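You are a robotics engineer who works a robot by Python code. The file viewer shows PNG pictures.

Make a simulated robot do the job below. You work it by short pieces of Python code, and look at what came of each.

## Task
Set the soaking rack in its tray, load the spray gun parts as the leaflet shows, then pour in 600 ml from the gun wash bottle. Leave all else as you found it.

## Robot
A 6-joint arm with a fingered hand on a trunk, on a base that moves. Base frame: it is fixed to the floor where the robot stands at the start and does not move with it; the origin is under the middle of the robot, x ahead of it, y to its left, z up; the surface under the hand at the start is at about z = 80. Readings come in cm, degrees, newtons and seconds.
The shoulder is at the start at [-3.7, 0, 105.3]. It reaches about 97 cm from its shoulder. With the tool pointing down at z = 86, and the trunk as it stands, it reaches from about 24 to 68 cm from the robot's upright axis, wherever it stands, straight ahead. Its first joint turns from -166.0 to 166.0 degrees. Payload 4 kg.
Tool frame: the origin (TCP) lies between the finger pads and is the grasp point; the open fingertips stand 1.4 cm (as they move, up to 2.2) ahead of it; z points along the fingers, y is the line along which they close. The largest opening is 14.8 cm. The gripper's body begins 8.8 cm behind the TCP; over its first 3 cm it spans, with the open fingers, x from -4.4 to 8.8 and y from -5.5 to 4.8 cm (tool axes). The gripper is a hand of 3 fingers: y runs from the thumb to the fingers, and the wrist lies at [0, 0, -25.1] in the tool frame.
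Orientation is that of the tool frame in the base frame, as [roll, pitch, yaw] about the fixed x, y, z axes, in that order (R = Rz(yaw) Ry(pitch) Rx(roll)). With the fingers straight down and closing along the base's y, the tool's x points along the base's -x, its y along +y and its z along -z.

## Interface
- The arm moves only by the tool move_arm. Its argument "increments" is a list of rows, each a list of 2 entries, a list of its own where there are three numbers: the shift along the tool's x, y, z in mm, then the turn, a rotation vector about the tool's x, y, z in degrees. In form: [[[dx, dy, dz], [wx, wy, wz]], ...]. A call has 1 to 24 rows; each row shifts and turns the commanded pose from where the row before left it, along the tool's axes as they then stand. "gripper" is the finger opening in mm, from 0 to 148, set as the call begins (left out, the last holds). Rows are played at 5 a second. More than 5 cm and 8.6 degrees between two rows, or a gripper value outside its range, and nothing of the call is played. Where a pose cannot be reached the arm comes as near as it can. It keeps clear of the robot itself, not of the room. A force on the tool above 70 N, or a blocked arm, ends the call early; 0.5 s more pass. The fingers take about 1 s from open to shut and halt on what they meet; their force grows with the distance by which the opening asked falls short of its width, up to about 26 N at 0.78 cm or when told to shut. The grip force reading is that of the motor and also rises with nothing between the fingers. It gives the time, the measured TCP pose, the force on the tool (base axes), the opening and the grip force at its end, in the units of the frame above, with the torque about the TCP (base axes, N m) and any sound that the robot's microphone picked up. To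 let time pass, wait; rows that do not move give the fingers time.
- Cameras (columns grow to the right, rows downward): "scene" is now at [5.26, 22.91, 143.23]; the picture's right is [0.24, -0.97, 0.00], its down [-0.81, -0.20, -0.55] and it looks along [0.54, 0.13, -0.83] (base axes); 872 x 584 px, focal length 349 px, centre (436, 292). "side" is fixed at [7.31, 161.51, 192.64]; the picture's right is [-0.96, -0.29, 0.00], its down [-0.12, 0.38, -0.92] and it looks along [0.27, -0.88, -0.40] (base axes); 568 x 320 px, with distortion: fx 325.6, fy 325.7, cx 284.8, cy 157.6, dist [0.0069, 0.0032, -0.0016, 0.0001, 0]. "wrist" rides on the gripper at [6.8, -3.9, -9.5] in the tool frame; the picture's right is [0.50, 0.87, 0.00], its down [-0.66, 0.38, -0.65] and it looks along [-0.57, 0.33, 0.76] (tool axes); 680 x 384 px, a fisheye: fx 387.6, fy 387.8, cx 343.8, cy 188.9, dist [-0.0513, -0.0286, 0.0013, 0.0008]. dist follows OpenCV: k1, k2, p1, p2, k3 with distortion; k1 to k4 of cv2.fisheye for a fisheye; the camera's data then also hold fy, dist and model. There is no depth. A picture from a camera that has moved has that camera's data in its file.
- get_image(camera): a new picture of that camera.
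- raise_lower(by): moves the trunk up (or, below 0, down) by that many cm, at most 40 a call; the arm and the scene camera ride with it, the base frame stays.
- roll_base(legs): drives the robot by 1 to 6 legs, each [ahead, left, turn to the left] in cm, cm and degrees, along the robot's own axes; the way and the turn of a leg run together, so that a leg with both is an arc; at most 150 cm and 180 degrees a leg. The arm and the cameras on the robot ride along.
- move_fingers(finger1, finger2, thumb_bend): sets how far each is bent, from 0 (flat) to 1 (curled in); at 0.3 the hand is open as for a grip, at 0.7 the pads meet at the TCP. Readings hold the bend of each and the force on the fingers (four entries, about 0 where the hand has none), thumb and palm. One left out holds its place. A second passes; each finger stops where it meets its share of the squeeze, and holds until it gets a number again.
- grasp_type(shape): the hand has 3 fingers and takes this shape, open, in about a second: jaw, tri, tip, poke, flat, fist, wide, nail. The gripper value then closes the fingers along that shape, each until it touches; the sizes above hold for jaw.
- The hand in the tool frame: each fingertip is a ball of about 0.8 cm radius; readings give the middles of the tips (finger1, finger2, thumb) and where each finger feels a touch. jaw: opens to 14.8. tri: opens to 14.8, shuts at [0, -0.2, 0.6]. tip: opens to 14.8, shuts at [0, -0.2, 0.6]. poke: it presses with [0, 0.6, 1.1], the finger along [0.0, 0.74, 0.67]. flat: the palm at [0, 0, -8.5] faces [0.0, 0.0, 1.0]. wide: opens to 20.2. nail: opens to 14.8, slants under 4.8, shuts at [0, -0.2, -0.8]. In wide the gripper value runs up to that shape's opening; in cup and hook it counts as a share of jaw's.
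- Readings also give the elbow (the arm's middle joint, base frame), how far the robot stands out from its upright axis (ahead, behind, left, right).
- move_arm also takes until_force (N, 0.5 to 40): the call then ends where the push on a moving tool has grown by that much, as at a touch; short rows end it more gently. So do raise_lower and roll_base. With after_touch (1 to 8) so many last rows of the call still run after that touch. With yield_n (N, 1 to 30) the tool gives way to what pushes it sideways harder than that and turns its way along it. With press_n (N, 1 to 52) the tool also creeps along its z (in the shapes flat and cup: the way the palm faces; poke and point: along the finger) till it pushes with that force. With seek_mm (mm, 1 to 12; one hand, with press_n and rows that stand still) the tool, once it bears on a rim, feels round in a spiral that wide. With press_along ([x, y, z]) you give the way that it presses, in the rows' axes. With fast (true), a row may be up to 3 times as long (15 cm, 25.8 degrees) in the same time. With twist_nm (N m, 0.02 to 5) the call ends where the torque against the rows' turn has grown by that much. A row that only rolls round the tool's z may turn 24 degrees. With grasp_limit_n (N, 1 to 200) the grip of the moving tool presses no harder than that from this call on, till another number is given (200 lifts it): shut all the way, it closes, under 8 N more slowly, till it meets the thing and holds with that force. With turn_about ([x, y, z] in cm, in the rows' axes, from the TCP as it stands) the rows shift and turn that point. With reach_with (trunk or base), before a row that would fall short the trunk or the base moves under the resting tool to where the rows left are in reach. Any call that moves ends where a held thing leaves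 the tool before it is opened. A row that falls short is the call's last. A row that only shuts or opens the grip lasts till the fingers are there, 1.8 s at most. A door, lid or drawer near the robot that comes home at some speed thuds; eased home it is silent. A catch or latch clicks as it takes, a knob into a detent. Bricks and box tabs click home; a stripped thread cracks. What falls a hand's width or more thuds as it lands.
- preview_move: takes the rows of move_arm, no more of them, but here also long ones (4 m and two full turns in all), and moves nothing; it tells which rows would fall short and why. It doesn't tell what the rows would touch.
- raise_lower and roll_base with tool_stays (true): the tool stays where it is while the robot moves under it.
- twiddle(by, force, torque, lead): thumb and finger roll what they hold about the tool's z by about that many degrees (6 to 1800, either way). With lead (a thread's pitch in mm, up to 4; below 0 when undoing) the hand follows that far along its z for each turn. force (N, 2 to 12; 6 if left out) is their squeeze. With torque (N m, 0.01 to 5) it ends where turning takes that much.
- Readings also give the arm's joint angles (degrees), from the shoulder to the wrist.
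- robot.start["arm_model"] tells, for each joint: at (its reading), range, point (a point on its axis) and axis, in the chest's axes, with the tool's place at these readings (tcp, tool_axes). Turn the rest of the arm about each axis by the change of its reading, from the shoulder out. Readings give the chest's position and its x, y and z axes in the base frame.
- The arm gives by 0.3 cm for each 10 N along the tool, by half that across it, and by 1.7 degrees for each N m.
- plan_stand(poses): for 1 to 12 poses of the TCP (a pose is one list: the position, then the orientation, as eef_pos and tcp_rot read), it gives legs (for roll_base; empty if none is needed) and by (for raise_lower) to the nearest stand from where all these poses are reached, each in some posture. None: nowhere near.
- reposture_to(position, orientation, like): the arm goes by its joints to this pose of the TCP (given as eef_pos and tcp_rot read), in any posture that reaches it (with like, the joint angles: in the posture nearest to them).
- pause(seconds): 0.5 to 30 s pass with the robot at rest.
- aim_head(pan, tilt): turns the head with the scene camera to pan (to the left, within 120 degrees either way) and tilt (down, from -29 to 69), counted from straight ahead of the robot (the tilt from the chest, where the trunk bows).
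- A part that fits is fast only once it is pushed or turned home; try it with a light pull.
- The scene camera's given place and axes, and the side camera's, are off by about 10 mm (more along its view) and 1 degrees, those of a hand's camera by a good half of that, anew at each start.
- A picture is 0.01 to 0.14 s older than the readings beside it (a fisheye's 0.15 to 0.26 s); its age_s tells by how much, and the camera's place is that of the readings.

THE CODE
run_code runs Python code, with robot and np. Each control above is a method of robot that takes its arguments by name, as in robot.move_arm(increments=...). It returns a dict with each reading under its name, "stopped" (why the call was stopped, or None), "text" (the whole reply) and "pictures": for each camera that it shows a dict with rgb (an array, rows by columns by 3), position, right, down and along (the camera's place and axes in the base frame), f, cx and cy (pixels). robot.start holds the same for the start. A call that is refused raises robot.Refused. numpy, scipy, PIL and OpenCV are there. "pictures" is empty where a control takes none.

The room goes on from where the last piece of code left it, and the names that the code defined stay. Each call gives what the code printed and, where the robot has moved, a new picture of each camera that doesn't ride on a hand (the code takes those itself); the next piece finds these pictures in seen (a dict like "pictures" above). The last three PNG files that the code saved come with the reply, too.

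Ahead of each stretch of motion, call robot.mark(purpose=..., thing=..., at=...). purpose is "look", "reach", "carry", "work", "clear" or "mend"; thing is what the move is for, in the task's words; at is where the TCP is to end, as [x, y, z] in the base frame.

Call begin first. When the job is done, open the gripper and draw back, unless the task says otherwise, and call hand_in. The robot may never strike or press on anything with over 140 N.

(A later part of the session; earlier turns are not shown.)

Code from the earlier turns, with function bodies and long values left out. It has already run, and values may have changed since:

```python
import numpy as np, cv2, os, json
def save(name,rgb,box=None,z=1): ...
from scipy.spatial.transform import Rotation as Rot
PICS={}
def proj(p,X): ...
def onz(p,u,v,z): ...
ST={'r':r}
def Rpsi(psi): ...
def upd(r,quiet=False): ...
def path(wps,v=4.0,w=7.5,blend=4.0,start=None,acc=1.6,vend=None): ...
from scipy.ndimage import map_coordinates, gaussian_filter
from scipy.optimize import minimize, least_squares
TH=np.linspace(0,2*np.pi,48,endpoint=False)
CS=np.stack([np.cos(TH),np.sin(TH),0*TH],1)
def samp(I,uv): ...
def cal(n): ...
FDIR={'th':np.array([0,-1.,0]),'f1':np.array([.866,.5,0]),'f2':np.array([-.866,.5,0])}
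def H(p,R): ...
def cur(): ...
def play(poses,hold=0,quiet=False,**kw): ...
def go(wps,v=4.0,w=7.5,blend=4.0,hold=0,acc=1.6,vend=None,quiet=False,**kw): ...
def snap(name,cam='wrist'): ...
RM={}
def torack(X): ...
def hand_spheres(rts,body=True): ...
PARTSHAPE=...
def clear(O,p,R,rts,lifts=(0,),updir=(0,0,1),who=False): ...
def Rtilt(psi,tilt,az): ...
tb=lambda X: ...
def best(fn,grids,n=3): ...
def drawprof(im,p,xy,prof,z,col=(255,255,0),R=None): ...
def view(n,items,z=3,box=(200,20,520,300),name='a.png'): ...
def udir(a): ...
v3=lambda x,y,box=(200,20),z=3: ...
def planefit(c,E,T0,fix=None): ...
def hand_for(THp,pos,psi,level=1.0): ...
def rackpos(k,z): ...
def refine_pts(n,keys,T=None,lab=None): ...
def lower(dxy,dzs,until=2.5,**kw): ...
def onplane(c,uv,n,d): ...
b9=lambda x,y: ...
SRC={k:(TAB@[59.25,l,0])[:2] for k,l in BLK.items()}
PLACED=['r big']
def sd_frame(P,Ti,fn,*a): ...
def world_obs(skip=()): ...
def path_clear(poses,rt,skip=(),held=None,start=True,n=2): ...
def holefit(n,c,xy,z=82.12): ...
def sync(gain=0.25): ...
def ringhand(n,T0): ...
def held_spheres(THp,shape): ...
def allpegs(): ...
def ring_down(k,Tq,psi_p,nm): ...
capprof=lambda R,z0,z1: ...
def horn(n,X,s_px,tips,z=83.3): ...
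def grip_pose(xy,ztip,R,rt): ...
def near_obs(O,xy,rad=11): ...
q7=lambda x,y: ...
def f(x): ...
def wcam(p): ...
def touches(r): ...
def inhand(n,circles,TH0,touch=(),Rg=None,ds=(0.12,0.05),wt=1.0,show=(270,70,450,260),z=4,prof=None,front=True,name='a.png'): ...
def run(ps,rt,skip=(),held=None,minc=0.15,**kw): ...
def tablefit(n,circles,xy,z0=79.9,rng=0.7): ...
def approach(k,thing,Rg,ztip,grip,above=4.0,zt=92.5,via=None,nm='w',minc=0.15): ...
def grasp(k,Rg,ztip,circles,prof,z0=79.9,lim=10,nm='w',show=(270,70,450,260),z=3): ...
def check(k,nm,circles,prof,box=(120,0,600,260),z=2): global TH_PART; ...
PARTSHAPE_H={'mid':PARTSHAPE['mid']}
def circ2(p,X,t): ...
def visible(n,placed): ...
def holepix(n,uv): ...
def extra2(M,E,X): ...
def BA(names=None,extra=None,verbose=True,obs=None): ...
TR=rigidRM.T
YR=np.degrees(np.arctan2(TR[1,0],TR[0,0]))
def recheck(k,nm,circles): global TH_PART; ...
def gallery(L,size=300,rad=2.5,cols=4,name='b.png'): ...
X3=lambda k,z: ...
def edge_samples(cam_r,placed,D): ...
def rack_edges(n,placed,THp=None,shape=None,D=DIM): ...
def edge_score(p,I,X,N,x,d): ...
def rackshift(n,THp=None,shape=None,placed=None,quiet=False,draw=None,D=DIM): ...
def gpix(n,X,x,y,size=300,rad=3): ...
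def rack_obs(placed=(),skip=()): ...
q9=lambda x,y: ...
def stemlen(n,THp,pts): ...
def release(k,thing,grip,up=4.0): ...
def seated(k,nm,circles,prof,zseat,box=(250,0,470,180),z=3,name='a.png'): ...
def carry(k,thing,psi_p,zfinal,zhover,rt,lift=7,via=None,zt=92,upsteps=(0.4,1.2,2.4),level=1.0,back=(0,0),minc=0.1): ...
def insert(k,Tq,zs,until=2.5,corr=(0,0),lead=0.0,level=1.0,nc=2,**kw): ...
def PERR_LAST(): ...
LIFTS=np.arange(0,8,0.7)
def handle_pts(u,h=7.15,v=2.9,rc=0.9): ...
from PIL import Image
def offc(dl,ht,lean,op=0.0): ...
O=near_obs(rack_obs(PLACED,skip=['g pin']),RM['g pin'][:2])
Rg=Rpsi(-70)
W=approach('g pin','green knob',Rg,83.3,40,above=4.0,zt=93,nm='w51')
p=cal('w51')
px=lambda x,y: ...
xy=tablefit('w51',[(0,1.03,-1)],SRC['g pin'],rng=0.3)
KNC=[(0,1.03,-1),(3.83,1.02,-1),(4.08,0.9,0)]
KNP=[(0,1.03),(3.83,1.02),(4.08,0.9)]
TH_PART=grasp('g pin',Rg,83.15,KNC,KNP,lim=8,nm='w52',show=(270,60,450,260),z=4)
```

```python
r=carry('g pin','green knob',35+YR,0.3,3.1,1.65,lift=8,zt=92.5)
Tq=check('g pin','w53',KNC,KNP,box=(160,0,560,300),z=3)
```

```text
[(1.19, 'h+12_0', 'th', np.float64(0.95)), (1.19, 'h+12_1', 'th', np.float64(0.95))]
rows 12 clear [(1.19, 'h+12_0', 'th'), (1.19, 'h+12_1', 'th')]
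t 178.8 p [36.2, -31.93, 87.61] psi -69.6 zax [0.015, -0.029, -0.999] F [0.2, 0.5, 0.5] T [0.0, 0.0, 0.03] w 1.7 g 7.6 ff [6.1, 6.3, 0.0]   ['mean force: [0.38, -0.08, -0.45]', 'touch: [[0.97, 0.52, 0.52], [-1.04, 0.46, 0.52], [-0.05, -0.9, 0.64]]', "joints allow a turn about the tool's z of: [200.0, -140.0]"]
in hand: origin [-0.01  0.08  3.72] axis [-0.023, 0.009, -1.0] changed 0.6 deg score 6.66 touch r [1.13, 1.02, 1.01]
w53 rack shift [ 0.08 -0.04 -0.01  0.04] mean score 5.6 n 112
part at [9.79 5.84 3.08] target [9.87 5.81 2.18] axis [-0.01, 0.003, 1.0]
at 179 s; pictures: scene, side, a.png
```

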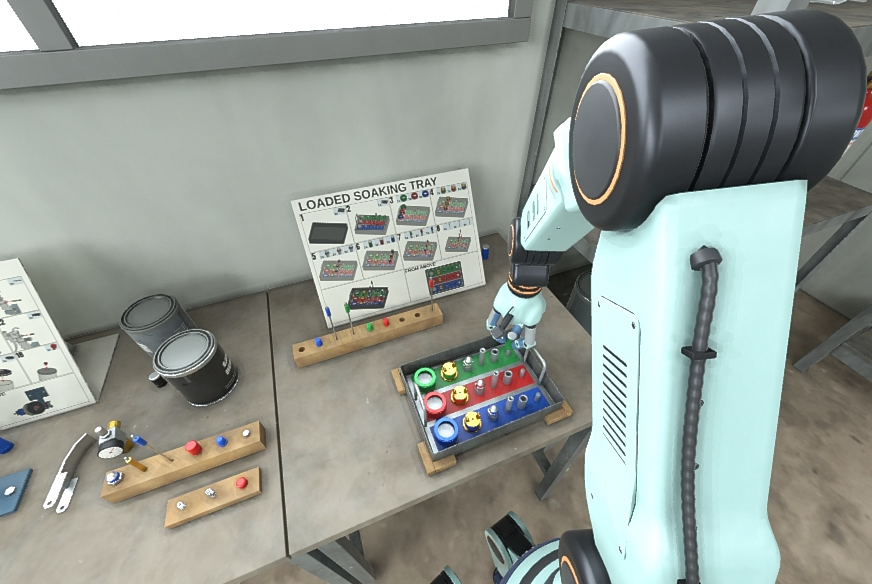

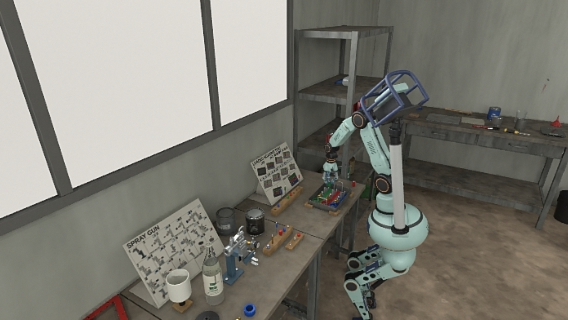

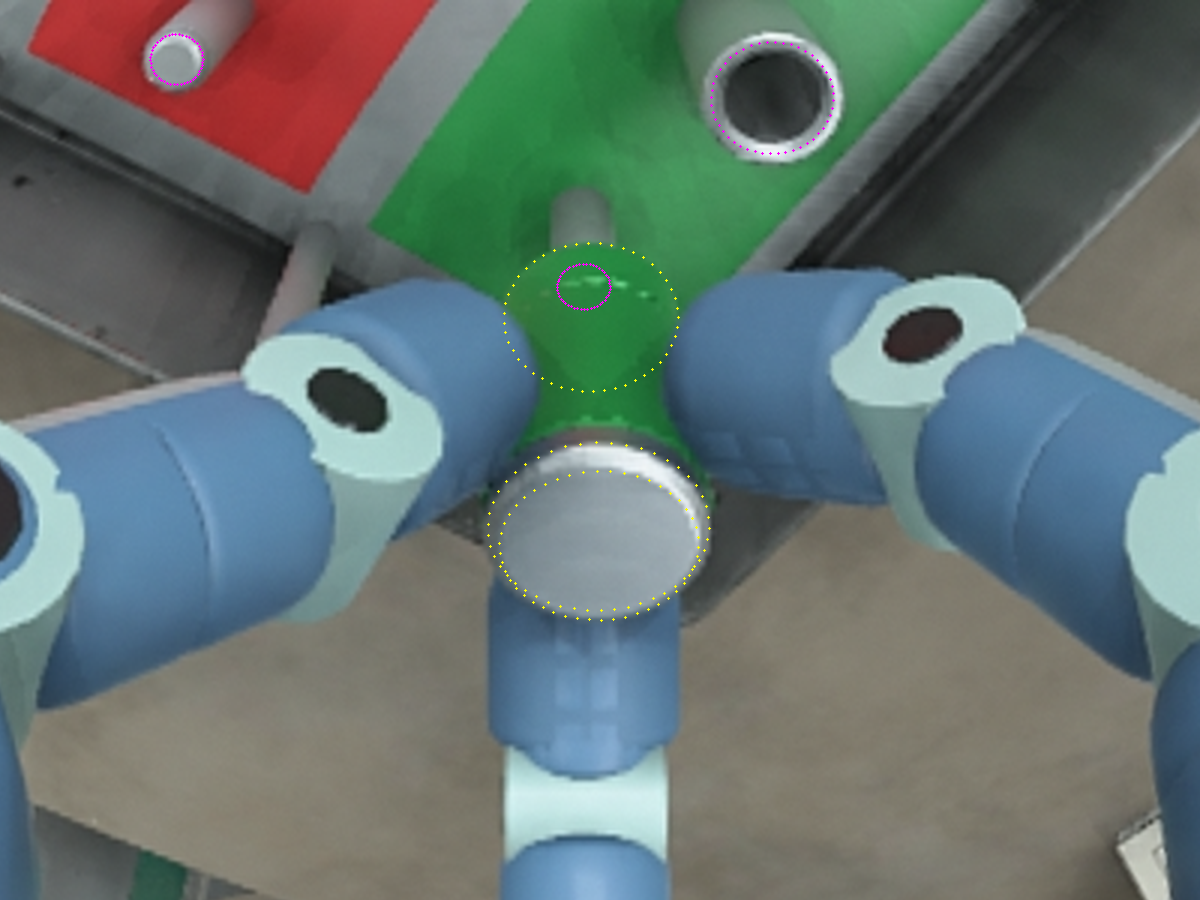

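```python
zb=insert('g pin',Tq,[2.75,2.45,2.15,1.85,1.5,1.1,0.75,0.45],until=2.5)
W=snap('w54'); TH_PART=inhand('w54',KNC,TH_PART,touches(ST['r']),1,show=None); e=rackshift('w54',TH_PART,PARTSHAPE_H['pin']); T_=H(W['raw'][0]+e,W['raw'][1])@TH_PART; print(torack(T_[:3,3]),T_[:3,2])
view('w54',[(T_[:3,3],KNP,(255,255,0),T_[:3,:3])]+allpegs(),z=3,box=(160,0,560,300))
```

```text
t 180.8 p [36.1, -32.21, 85.0] psi -69.4 zax [0.009, -0.021, -1.0] F [0.2, 0.8, 0.3] T [0.03, 0.02, 0.03] w 1.7 g 7.8 ff [6.2, 6.4, 0.0]   ['touch: [[0.88, 0.43, 0.55], [-1.15, 0.5, 0.51], [-0.01, -0.99, 0.61]]', "joints allow a turn about the tool's z of: [200.0, -140.0]"]
part origin now 0.45
in hand: origin [-0.05  0.13  3.75] axis [-0.02, -0.006, -1.0] changed 0.9 deg score 6.55 touch r [1.04, 1.11, 1.11]
w54 rack shift [-0.08 -0.19  0.16  0.08] mean score 5.4 n 140
[9.99 5.83 0.54] [-0.02  0.    1.  ]
at 181 s; pictures: scene, side, a.png
```

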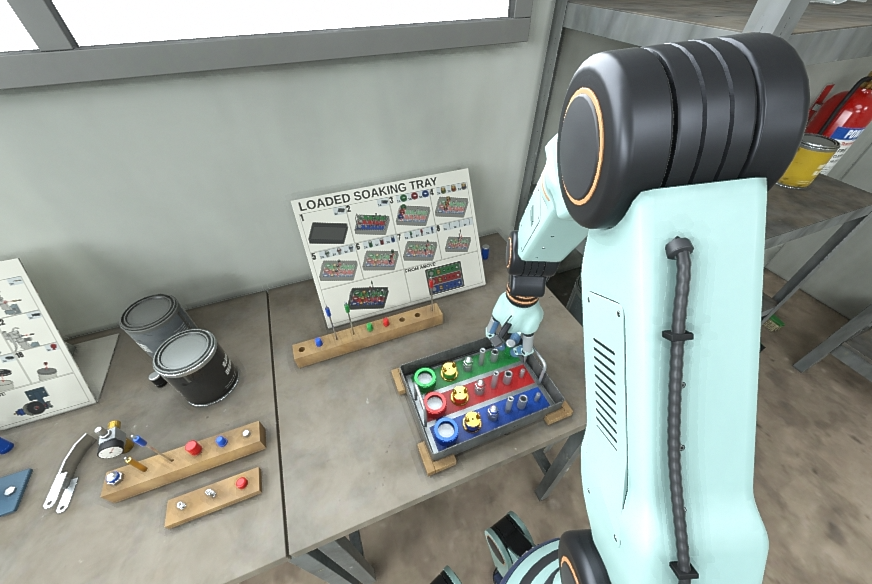

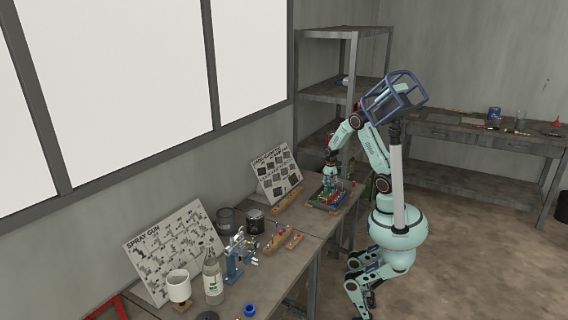

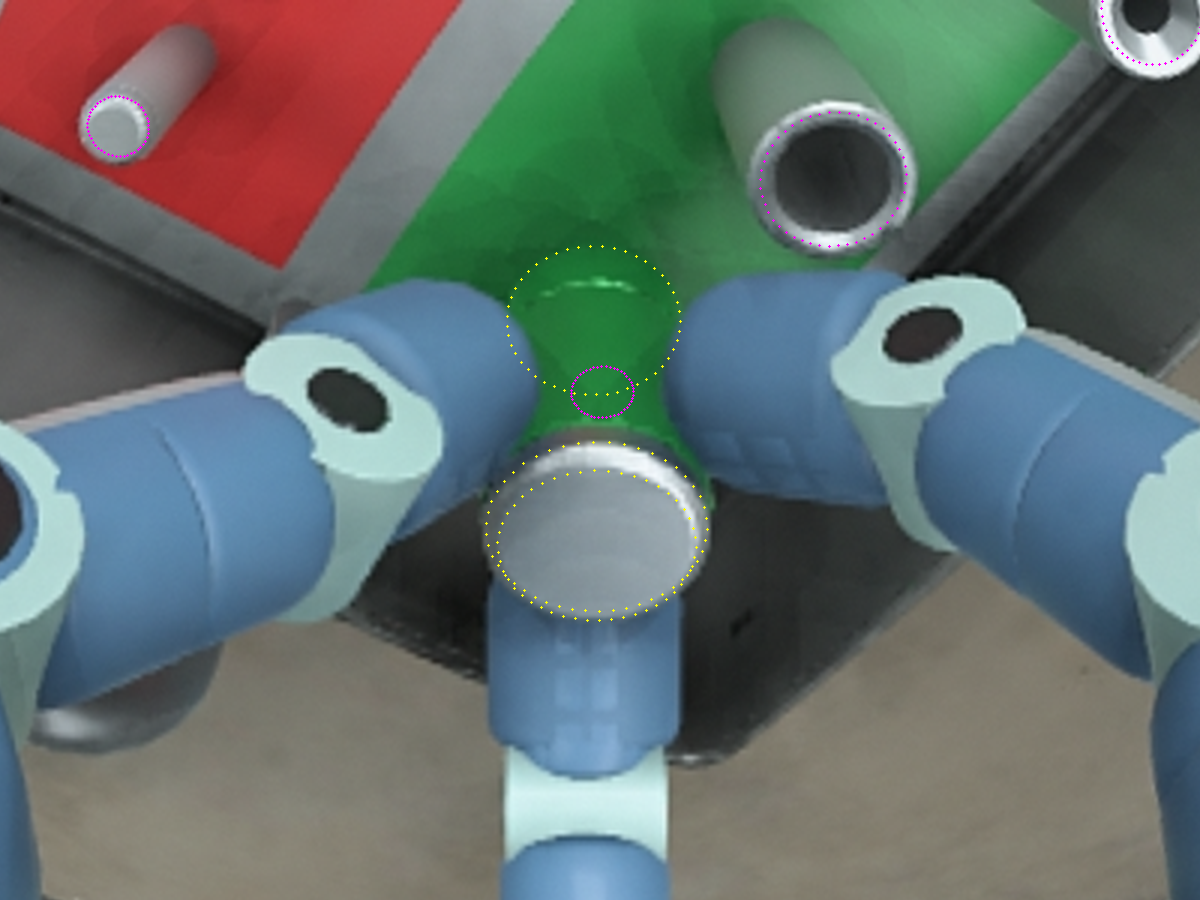

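```python
r=release('g pin','green knob',26,up=4.0); PLACED.append('g pin')
seated('g pin','w55',KNC,KNP,0.0,box=(230,0,470,200),z=4)
```

```text
t 183.4 p [36.13, -32.13, 89.08] psi -69.4 zax [0.009, -0.021, -1.0] F [-0.7, 0.8, -0.6] T [-0.02, -0.05, -0.01] w 2.57 g 0.0 ff [0.0, 0.1, 0.0]   ['mean force: [0.13, 0.14, 0.05]', "joints allow a turn about the tool's z of: [200.0, -140.0]"]
w55 rack shift [-0.02 -0.14 -0.09 -0.  ] mean score 6.3 n 84
found at [ 36.34 -32.41] moved [ 0.01 -0.09] score 6.5
at 183 s; pictures: scene, side, a.png
```

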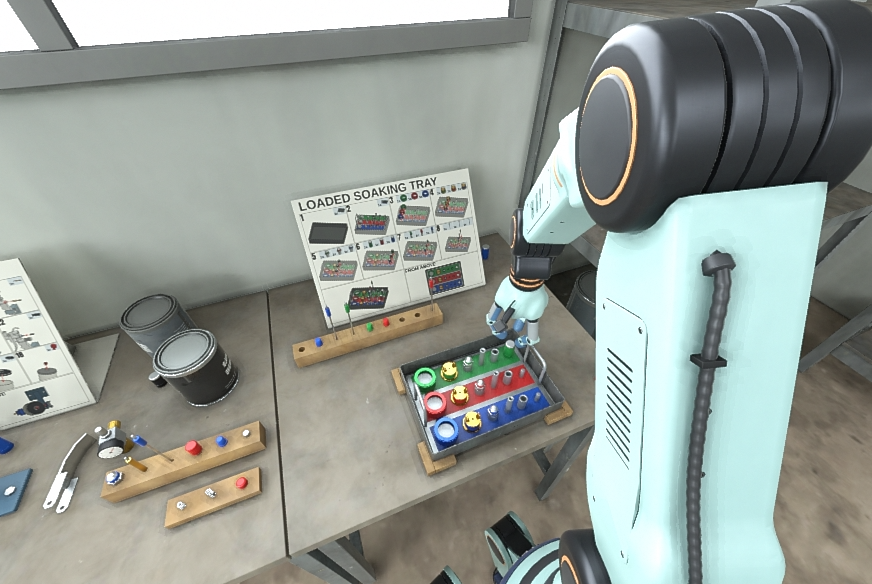

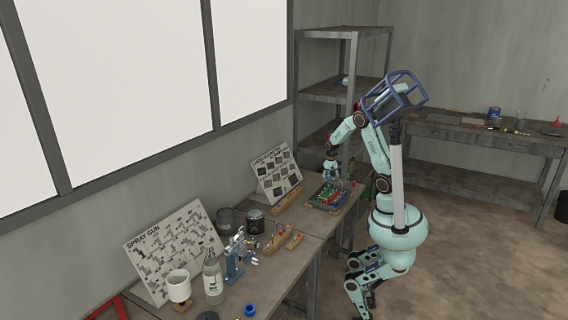

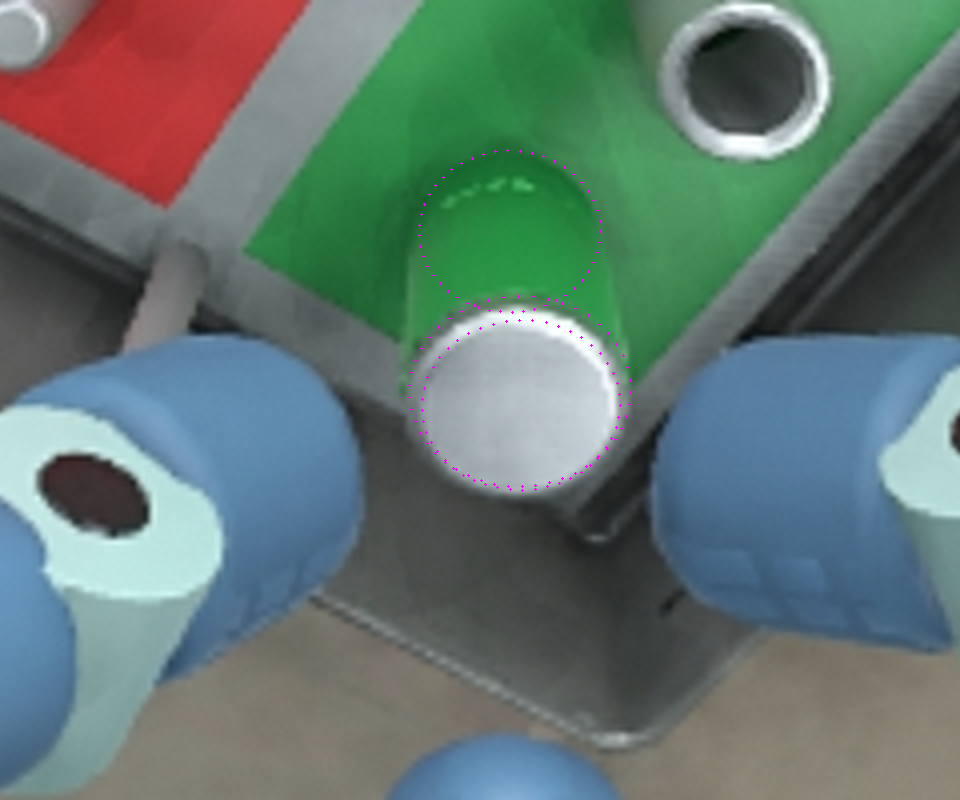

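```python
psi=60+YR; Rg=Rtilt(psi-5,3,psi-5+120); DLT=0.88
def offpose(xy,ztip,R,dl): return np.array([*xy,ztip])+R@(FDIR['f1']*dl-[0,0,.5])
print(FDIR, Rpsi(psi)@FDIR['f1'], -TR[:3,0])
pg=offpose(SRC['r pin'],83.2,Rg,DLT); p,R=cur()
robot.mark(purpose='reach',thing='red knob',at=pg.tolist())
ps=path([([p[0],p[1],93],R),([pg[0]+.6,pg[1]+.5,93],Rg),(pg+[0,0,4],Rg)],vend=0.9,blend=4)
r=run(ps,2.8,hold=2,gripper=40); W=snap('w56'); print(W['raw'][0]-cur()[0],r['joint angles'])
xy=tablefit('w56',KNC,SRC['r pin'],rng=0.6)
view('w56',[(np.array([*xy,79.9]),KNP,(255,0,255),np.eye(3))],box=(240,20,460,220),z=4)
```

```text
{'th': array([ 0., -1.,  0.]), 'f1': array([0.87, 0.5 , 0.  ]), 'f2': array([-0.87,  0.5 ,  0.  ])} [0.25 0.97 0.  ] [0.25 0.97 0.  ]
rows 10 clear [(1.5, 'h+12_1', 'th'), (1.5, 'h+12_2', 'th')]
t 185.9 p [20.88, -43.46, 87.8] psi -49.4 zax [-0.014, -0.047, -0.999] F [-0.8, 0.3, 1.1] T [0.03, -0.04, 0.01] w 3.98 g 0.1 ff [0.1, 0.0, 0.0]   ['mean force: [0.08, -0.06, -0.08]', "joints allow a turn about the tool's z of: [250.0, -90.0]"]
[-0.1  -0.13  0.08] [59.5, 15.1, 0.0, 124.7, 12.1, 33.5, -79.5]
found at [ 20.74 -44.23] moved [0.14 0.26] score 6.5
at 186 s; pictures: scene, side, a.png
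```

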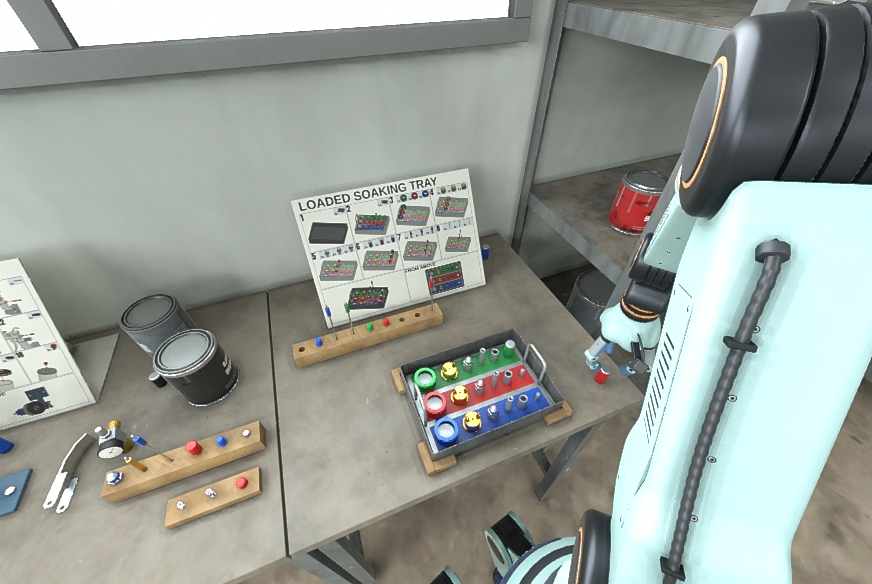

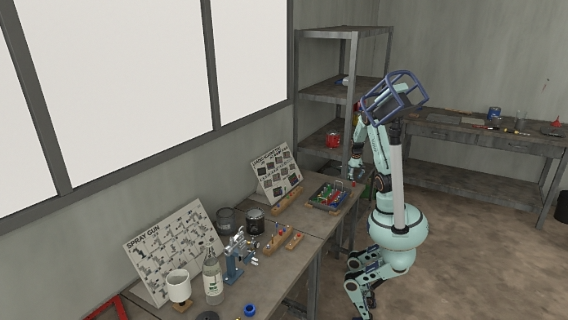

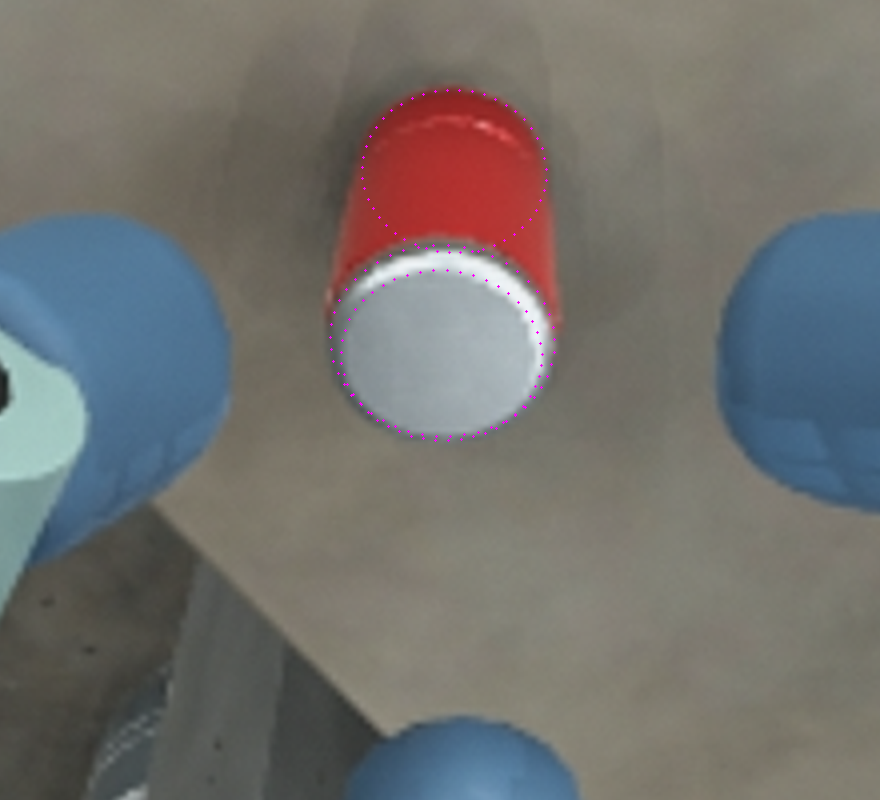

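```python
SRC['r pin']=xy; sync(); pg=offpose(xy,83.15,Rg,DLT); p,R=cur()
r=go([(pg+[0,0,(p[2]-pg[2])*.6],Rg),(pg,Rg)],v=1.5,acc=0.8,vend=0.6,blend=0.5,hold=1)
W=snap('w57'); xy2=tablefit('w57',KNC,xy,rng=0.2)
Th=H(*W['raw']); q=(np.linalg.inv(Th)@[*xy2,83.15,1])[:3]; print('knob in tool',q,'delta',-q@FDIR['f1'],'side',np.cross(FDIR['f1'],q)[2],r['fingertips'],r['bend'])
view('w57',[(np.array([*xy2,79.9]),KNP,(255,0,255),np.eye(3))],box=(240,60,460,280),z=4)
```

```text
t 187.3 p [21.13, -43.2, 83.28] psi -49.5 zax [-0.016, -0.049, -0.999] F [-0.7, 0.6, -0.6] T [0.01, 0.0, 0.01] w 3.98 g 0.0 ff [0.0, 0.0, 0.1]   ["joints allow a turn about the tool's z of: [250.0, -90.0]"]
found at [ 20.78 -44.2 ] moved [0.04 0.03] score 6.2
knob in tool [-0.92 -0.42  0.41] delta 1.008555064761501 side 0.0961703767097497 [[2.48, 1.39, 0.55], [-2.41, 1.42, 0.61], [-0.04, -2.84, 0.56]] [0.59, 0.59, 0.59]
at 187 s; pictures: scene, side, a.png
```

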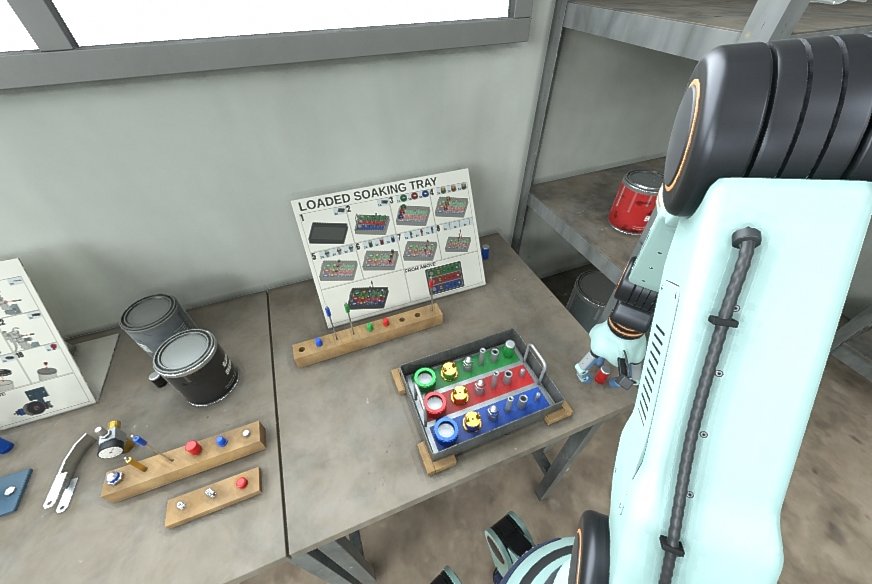

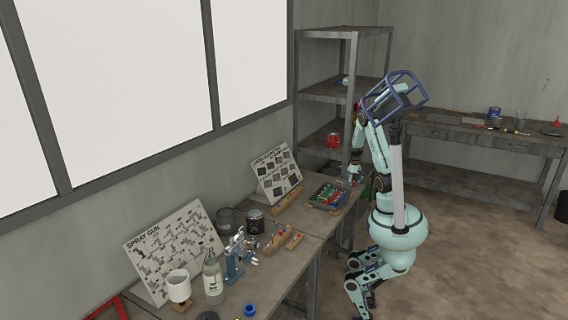

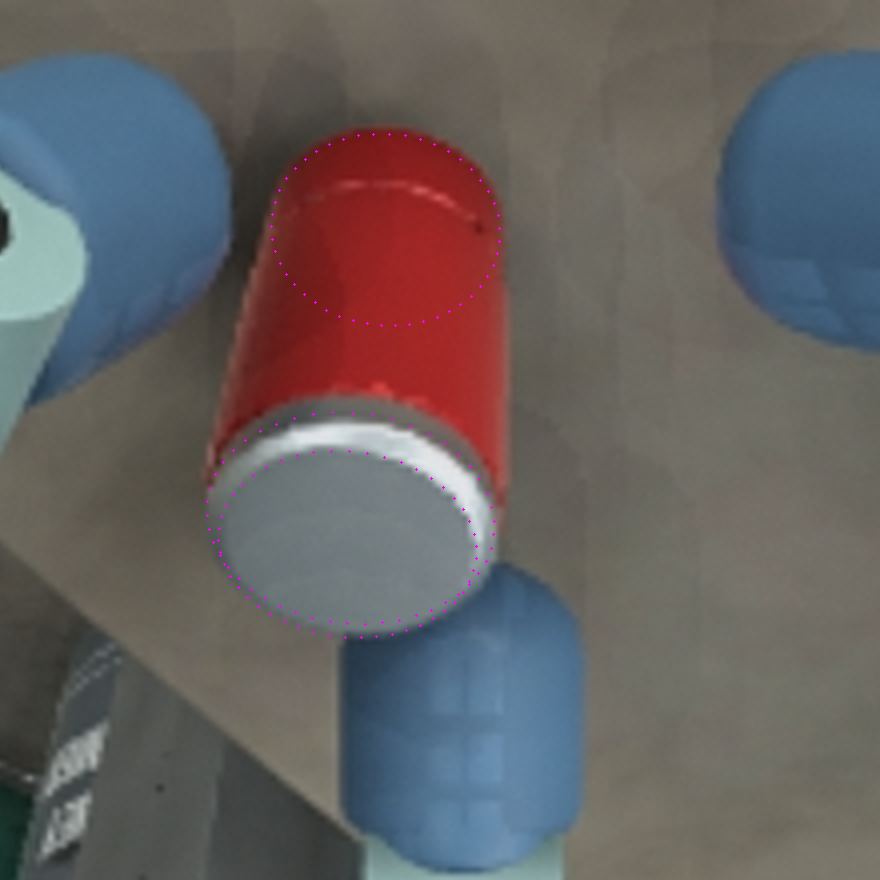

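```python
sync(); p,R=cur()
r=play([(p+R@(-FDIR['f1']*0.13+np.cross([0,0,1],FDIR['f1'])*0.05),R)],grasp_limit_n=8)
r=upd(robot.move_fingers(finger1=0.683,finger2=0.66,thumb_bend=0.66)); print(r['fingertips'],r['bend'],r['finger forces'])
W=snap('w58'); TH0=np.linalg.inv(H(*W['raw']))@H([*xy2,79.9],np.eye(3)); print(TH0[:3,3],TH0[:3,2])
TH_PART=inhand('w58',KNC,TH0,touches(r),1,show=(240,60,460,280),z=4,prof=KNP)
```

```text
t 187.8 p [21.12, -43.18, 83.49] psi -49.5 zax [-0.014, -0.047, -0.999] F [0.2, 0.5, 0.5] T [-0.01, 0.01, -0.04] w 3.98 g 0.1 ff [0.0, 0.1, 0.0]   ["joints allow a turn about the tool's z of: [250.0, -90.0]"]
t 189.1 p [21.12, -43.17, 83.49] psi -49.4 zax [-0.013, -0.052, -0.999] F [-0.1, 0.3, 0.5] T [-0.03, 0.03, 0.0] w 1.67 g 2.5 ff [0.1, 2.7, 0.0]   ['mean force: [0.35, -0.09, -0.2]', 'touch: [-, [-1.36, 0.45, 0.73], [-0.43, -1.22, 0.67]]']
[[1.73, 1.05, 0.78], [-1.75, 1.07, 0.78], [0.06, -1.69, 0.66]] [0.63, 0.63, 0.66] [0.1, 2.7, 0.0, 0.0, 2.7, 0.0]
[-0.69 -0.47  3.6 ] [-0.05 -0.02 -1.  ]
in hand: origin [-0.59 -0.26  3.29] axis [0.015, -0.02, -1.0] changed 3.6 deg score 6.83 touch r [1.11, 0.91]
at 189 s; pictures: scene, side, a.png
```

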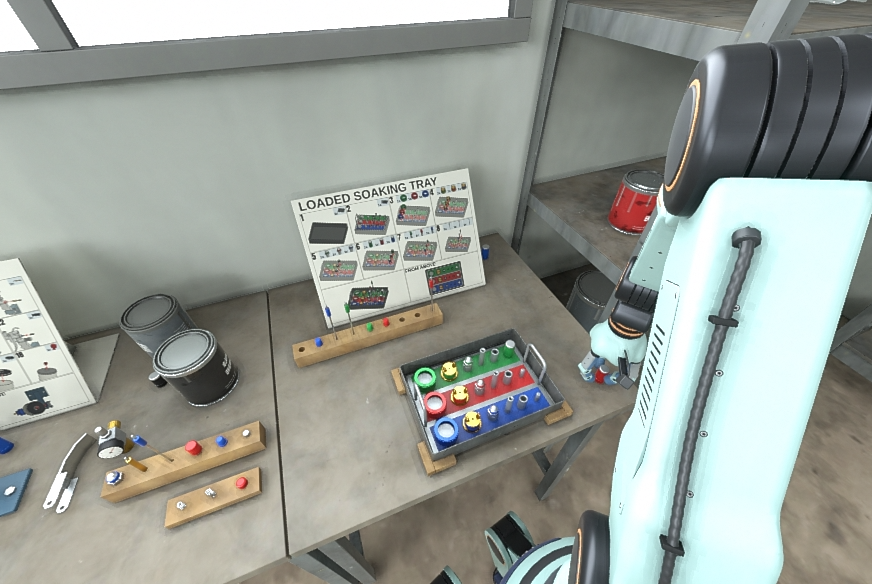

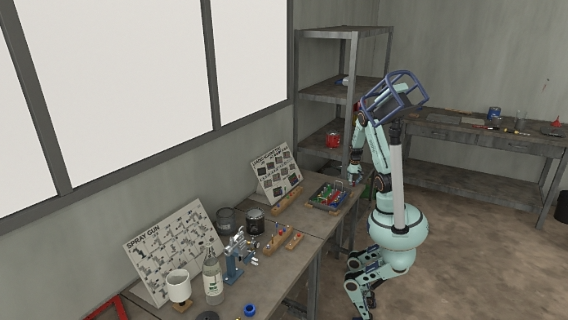

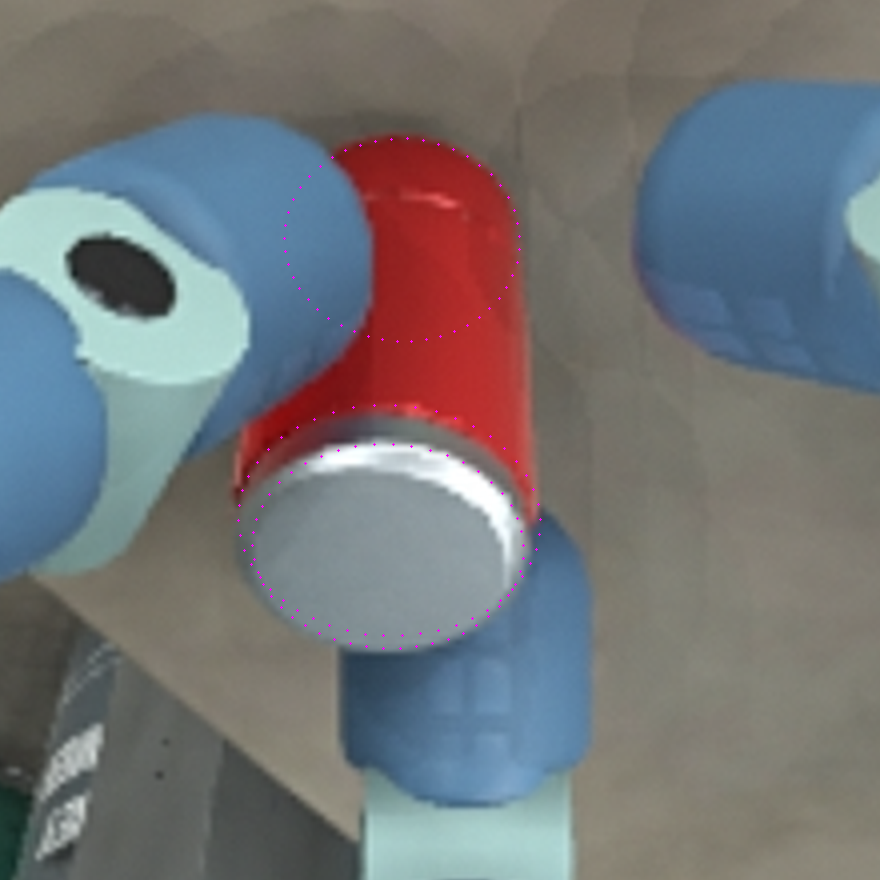

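```python
print(r['text'])
g=robot.get_image(camera='wrist'); print({k:v for k,v in g.items() if k!='pictures'})
W=snap('w58b'); save('a.png',W['rgb'],z=2)
```

```text
clock: 189.1
eef_pos: [21.12, -43.17, 83.49]
tcp_rot: [-178.7, 2.8, 100.6]
force: [-0.1, 0.3, 0.5]
mean force: [0.35, -0.09, -0.2]
ft_torque: [-0.03, 0.03, 0.0]
width: 1.67
grip_force: 2.5
shape: fingers
bend: [0.63, 0.63, 0.66]
finger forces: [0.1, 2.7, 0.0, 0.0, 2.7, 0.0]
fingertips: [[1.73, 1.05, 0.78], [-1.75, 1.07, 0.78], [0.06, -1.69, 0.66]]
touch: [-, [-1.36, 0.45, 0.73], [-0.43, -1.22, 0.67]]
joint angles: [57.9, 20.4, 0.0, 126.2, 14.5, 26.6, -80.7]
elbow: [14.8, -23.37, 136.91]
trunk travel left (down, up): [-20.4, 11.3]
robot x, y, heading: [3.76, -9.3, -0.3]
stands out: [26.0, 30.8, 36.1, 39.1]
chest position: [-3.01, -9.21, 105.73]
chest axes: [[0.9842, 0.0, -0.1773], [0.0, 1.0, 0.0], [0.1773, 0.0, 0.9842]]
head pan, tilt: [-35.1, 45.0]
{'stopped': None, 'text': 'taken', 'taken': ''}
at 189 s; pictures: a.png
```

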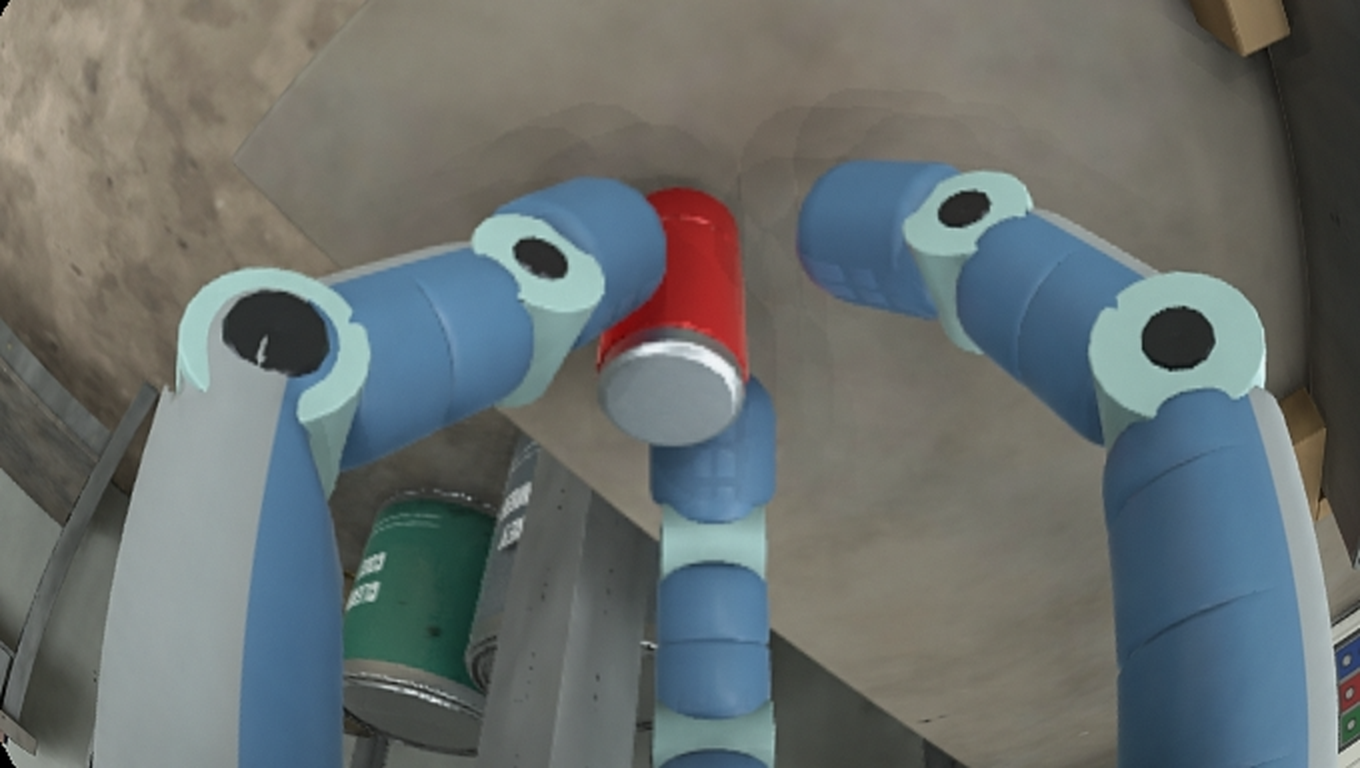

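```python
r=upd(robot.move_fingers(finger1=0.686)); print(r['fingertips'],r['bend'],r['finger forces'])
W=snap('w59'); xy3=tablefit('w59',KNC,xy2,rng=0.3); TH0=np.linalg.inv(H(*W['raw']))@H([*xy3,79.9],np.eye(3)); print(TH0[:3,3],TH0[:3,2])
TH_PART=inhand('w59',KNC,TH0,touches(r),1,show=(240,60,460,280),z=4,prof=KNP)
```

```text
t 190.0 p [21.12, -43.16, 83.5] psi -49.4 zax [-0.013, -0.052, -0.999] F [-0.1, 0.7, 1.5] T [-0.01, -0.01, 0.01] w 0.88 g 4.5 ff [0.0, 4.1, 0.0]   ['mean force: [0.16, 0.14, 0.48]', 'touch: [-, [-1.49, 0.47, 0.84], [-0.42, -1.11, 0.67]]']
[[1.09, 0.6, 0.6], [-1.89, 0.98, 0.77], [0.0, -1.57, 0.59]] [0.68, 0.62, 0.66] [0.0, 4.1, 0.0, 0.0, 4.2, 0.0]
found at [ 21.19 -44.08] moved [0.41 0.12] score 6.1
[-0.66 -0.04  3.61] [-0.05 -0.02 -1.  ]
in hand: origin [-0.47 -0.24  3.28] axis [-0.036, 0.009, -0.999] changed 1.9 deg score 6.69 touch r [1.16, 0.91]
at 190 s; pictures: scene, side, a.png
```

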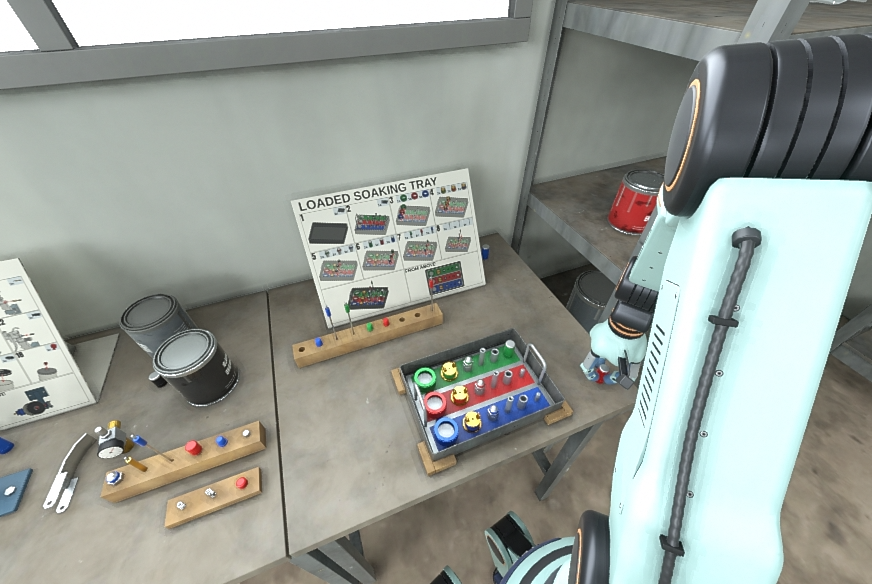

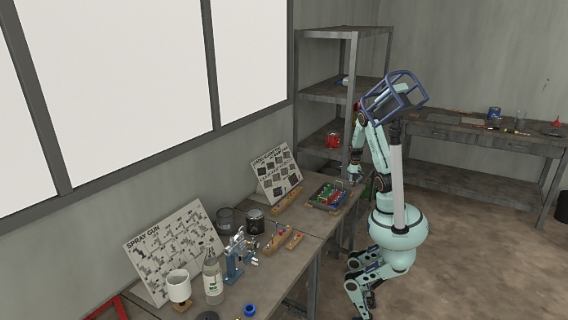

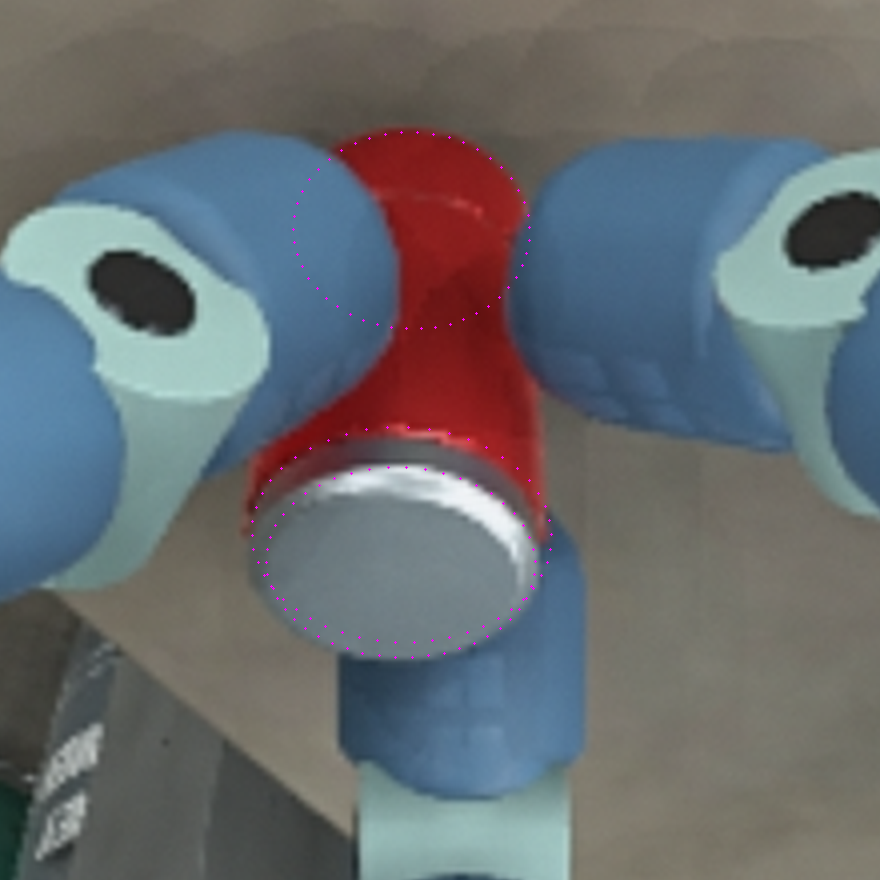

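```python
def inhand2(n,circles,sil,TH0,zfix=None,show=(240,60,460,280),z=4,prof=None,name='a.png',tw=0.05,ds=(0.1,0.05,0.03),axis_pt=None,grow=0.0):
    """circles (z,r,side), sil (z0,z1,r): pose in the tool frame; tilt pivots at finger height"""
    p=wcam(PICS[n]); I=gaussian_filter(np.sqrt(p['rgb'].astype(float))*16,(0.7,0.7,0))
    rts=[np.hypot(*f[:2]) for f in p['fingertips']]; S,Rr,L=hand_spheres(rts,body=False); m=np.ones(I.shape[:2],np.uint8)
    for s_,r_,l in zip(S,Rr,L):
        if l=='f2': continue
        d=s_-p['position']; d/=np.linalg.norm(d); a=np.cross(d,[0.3,0.2,1.]); a/=np.linalg.norm(a); b=np.cross(d,a)
        q=proj(p,s_+(r_+grow)*(np.outer(np.cos(TH[::3]),a)+np.outer(np.sin(TH[::3]),b)))
        if np.abs(q).max()<3000: cv2.fillConvexPoly(m,np.round(q).astype(np.int32),0)
    m=m.astype(float); piv=np.array([TH0[0,3],TH0[1,3],.6])
    def un(x):
        dR=Rot.from_rotvec([x[3]*.3,x[4]*.3,0]).as_matrix(); return piv+dR@(TH0[:3,3]-piv)+x[:3],dR@TH0[:3,:3]
    def pts(x,d):
        t,R=un(x); c=R.T@(t-p['position']); v=np.array([c[0],c[1],0]); dist=np.linalg.norm(v); v/=dist; w=np.cross([0,0,1],v); A=[];B=[];Wt=[]
        for z_,r_,side in circles:
            k=((CS@v)*side>-0.05) if side else np.ones(len(CS),bool)
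            A.append([0,0,z_]+max(r_-d,0)*CS[k]); B.append([0,0,z_]+(r_+d)*CS[k]); Wt.append(np.ones(k.sum())*min(1,r_+.3))
        for z0,z1,r_ in sil:
            zz=np.linspace(z0,z1,max(3,int((z1-z0)/0.15)))[:,None]*[0,0,1.]; s_=r_/dist
            for sg in (-1,1):
                u=sg*w*np.sqrt(1-s_*s_)-v*s_; A.append(zz+u*max(r_-d,0)); B.append(zz+u*(r_+d)); Wt.append(np.ones(len(zz)))
        return t+np.vstack(A)@R.T,t+np.vstack(B)@R.T,np.concatenate(Wt)
    def f(x,d):
        A,B,w_=pts(x,d); a=proj(p,A); b=proj(p,B); w_=w_*np.where(A[:,2]>-0.2,samp(m,a)*samp(m,b),1)*((a[:,1]>1)&(a[:,1]<382))
        g=np.sqrt(sum((samp(I[...,i],a)-samp(I[...,i],b))**2 for i in range(3))); pr=tw*(x[3:]**2).sum()+0.1*(x[:3]**2).sum()
        t,R=un(x)
        if zfix is not None: pr+=30*(t[2]-zfix)**2
        if axis_pt is not None: pr+=axis_pt[1]*(np.hypot(*(R.T@(axis_pt[0]-t))[:2]))**2
        return -(w_*np.sqrt(g)).sum()/max(w_.sum(),10)+pr
    cands=[]; rng=np.random.default_rng(0)
    for i in range(7):
        x=rng.normal(size=5)*[.1,.1,.15 if zfix is None else 0,.15,.15]*(i>0)
        for d in ds: o=minimize(f,x,args=(d,),method='Nelder-Mead',options={'initial_simplex':np.vstack([x,x+np.eye(5)*d]),'xatol':3e-3,'fatol':2e-3}); x=o.x
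        cands.append((o.fun,x))
    cands.sort(key=lambda a:a[0]); sc,x=cands[0]; t,R=un(x); g=t+R[:,2]*(0.6-t[2])/R[2,2]
    print(n,'origin',t,'axis',np.round(R[:,2],3).tolist(),'at fingers',g[:2],'scores',[round(-c[0],2) for c in cands[:4]])
    if show:
        im=np.array(Image.fromarray(p['rgb']).resize((680*z,384*z),Image.LANCZOS))
        for q in np.round((proj(p,pts(x,0)[0])+.5)*z-.5).astype(int): cv2.circle(im,tuple(int(a) for a in q),1,(255,255,0),-1)
        Image.fromarray(im[show[1]*z:show[3]*z,show[0]*z:show[2]*z]).save(name)
    return H(t,R)
KNC2=[(0,1.04,-1),(3.62,1.04,-1),(3.88,1.0,-1),(4.08,0.9,0)]; KNS=[(0.3,3.5,1.07)]
T57=np.linalg.inv(H(*PICS['w57']['raw']))@H([*xy2,79.9],np.eye(3)); print(T57[:3,3],T57[:3,2])
inhand2('w57',KNC2,KNS,T57,name='b.png'); inhand2('w57',KNC2,KNS,T57,zfix=T57[2,3],show=None)
inhand2('w59',KNC2,KNS,TH0,show=None); T59=inhand2('w59',KNC2,KNS,TH0,zfix=3.6)
```

```text
[-0.77 -0.34  3.66] [-0.05 -0.03 -1.  ]
w57 origin [-0.77 -0.36  3.73] axis [-0.059, -0.013, -0.998] at fingers [-0.95 -0.4 ] scores [np.float64(5.55), np.float64(5.55), np.float64(5.55), np.float64(5.55)]
w57 origin [-0.73 -0.37  3.67] axis [-0.055, -0.017, -0.998] at fingers [-0.9  -0.42] scores [np.float64(5.54), np.float64(5.54), np.float64(5.54), np.float64(5.54)]
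w59 origin [-0.54 -0.22  3.54] axis [-0.117, 0.039, -0.992] at fingers [-0.89 -0.1 ] scores [np.float64(5.56), np.float64(5.56), np.float64(5.56), np.float64(5.48)]
w59 origin [-0.56 -0.2   3.59] axis [-0.12, 0.041, -0.992] at fingers [-0.92 -0.08] scores [np.float64(5.54), np.float64(5.54), np.float64(5.0), np.float64(4.99)]
at 190 s; pictures: b.png, a.png
```

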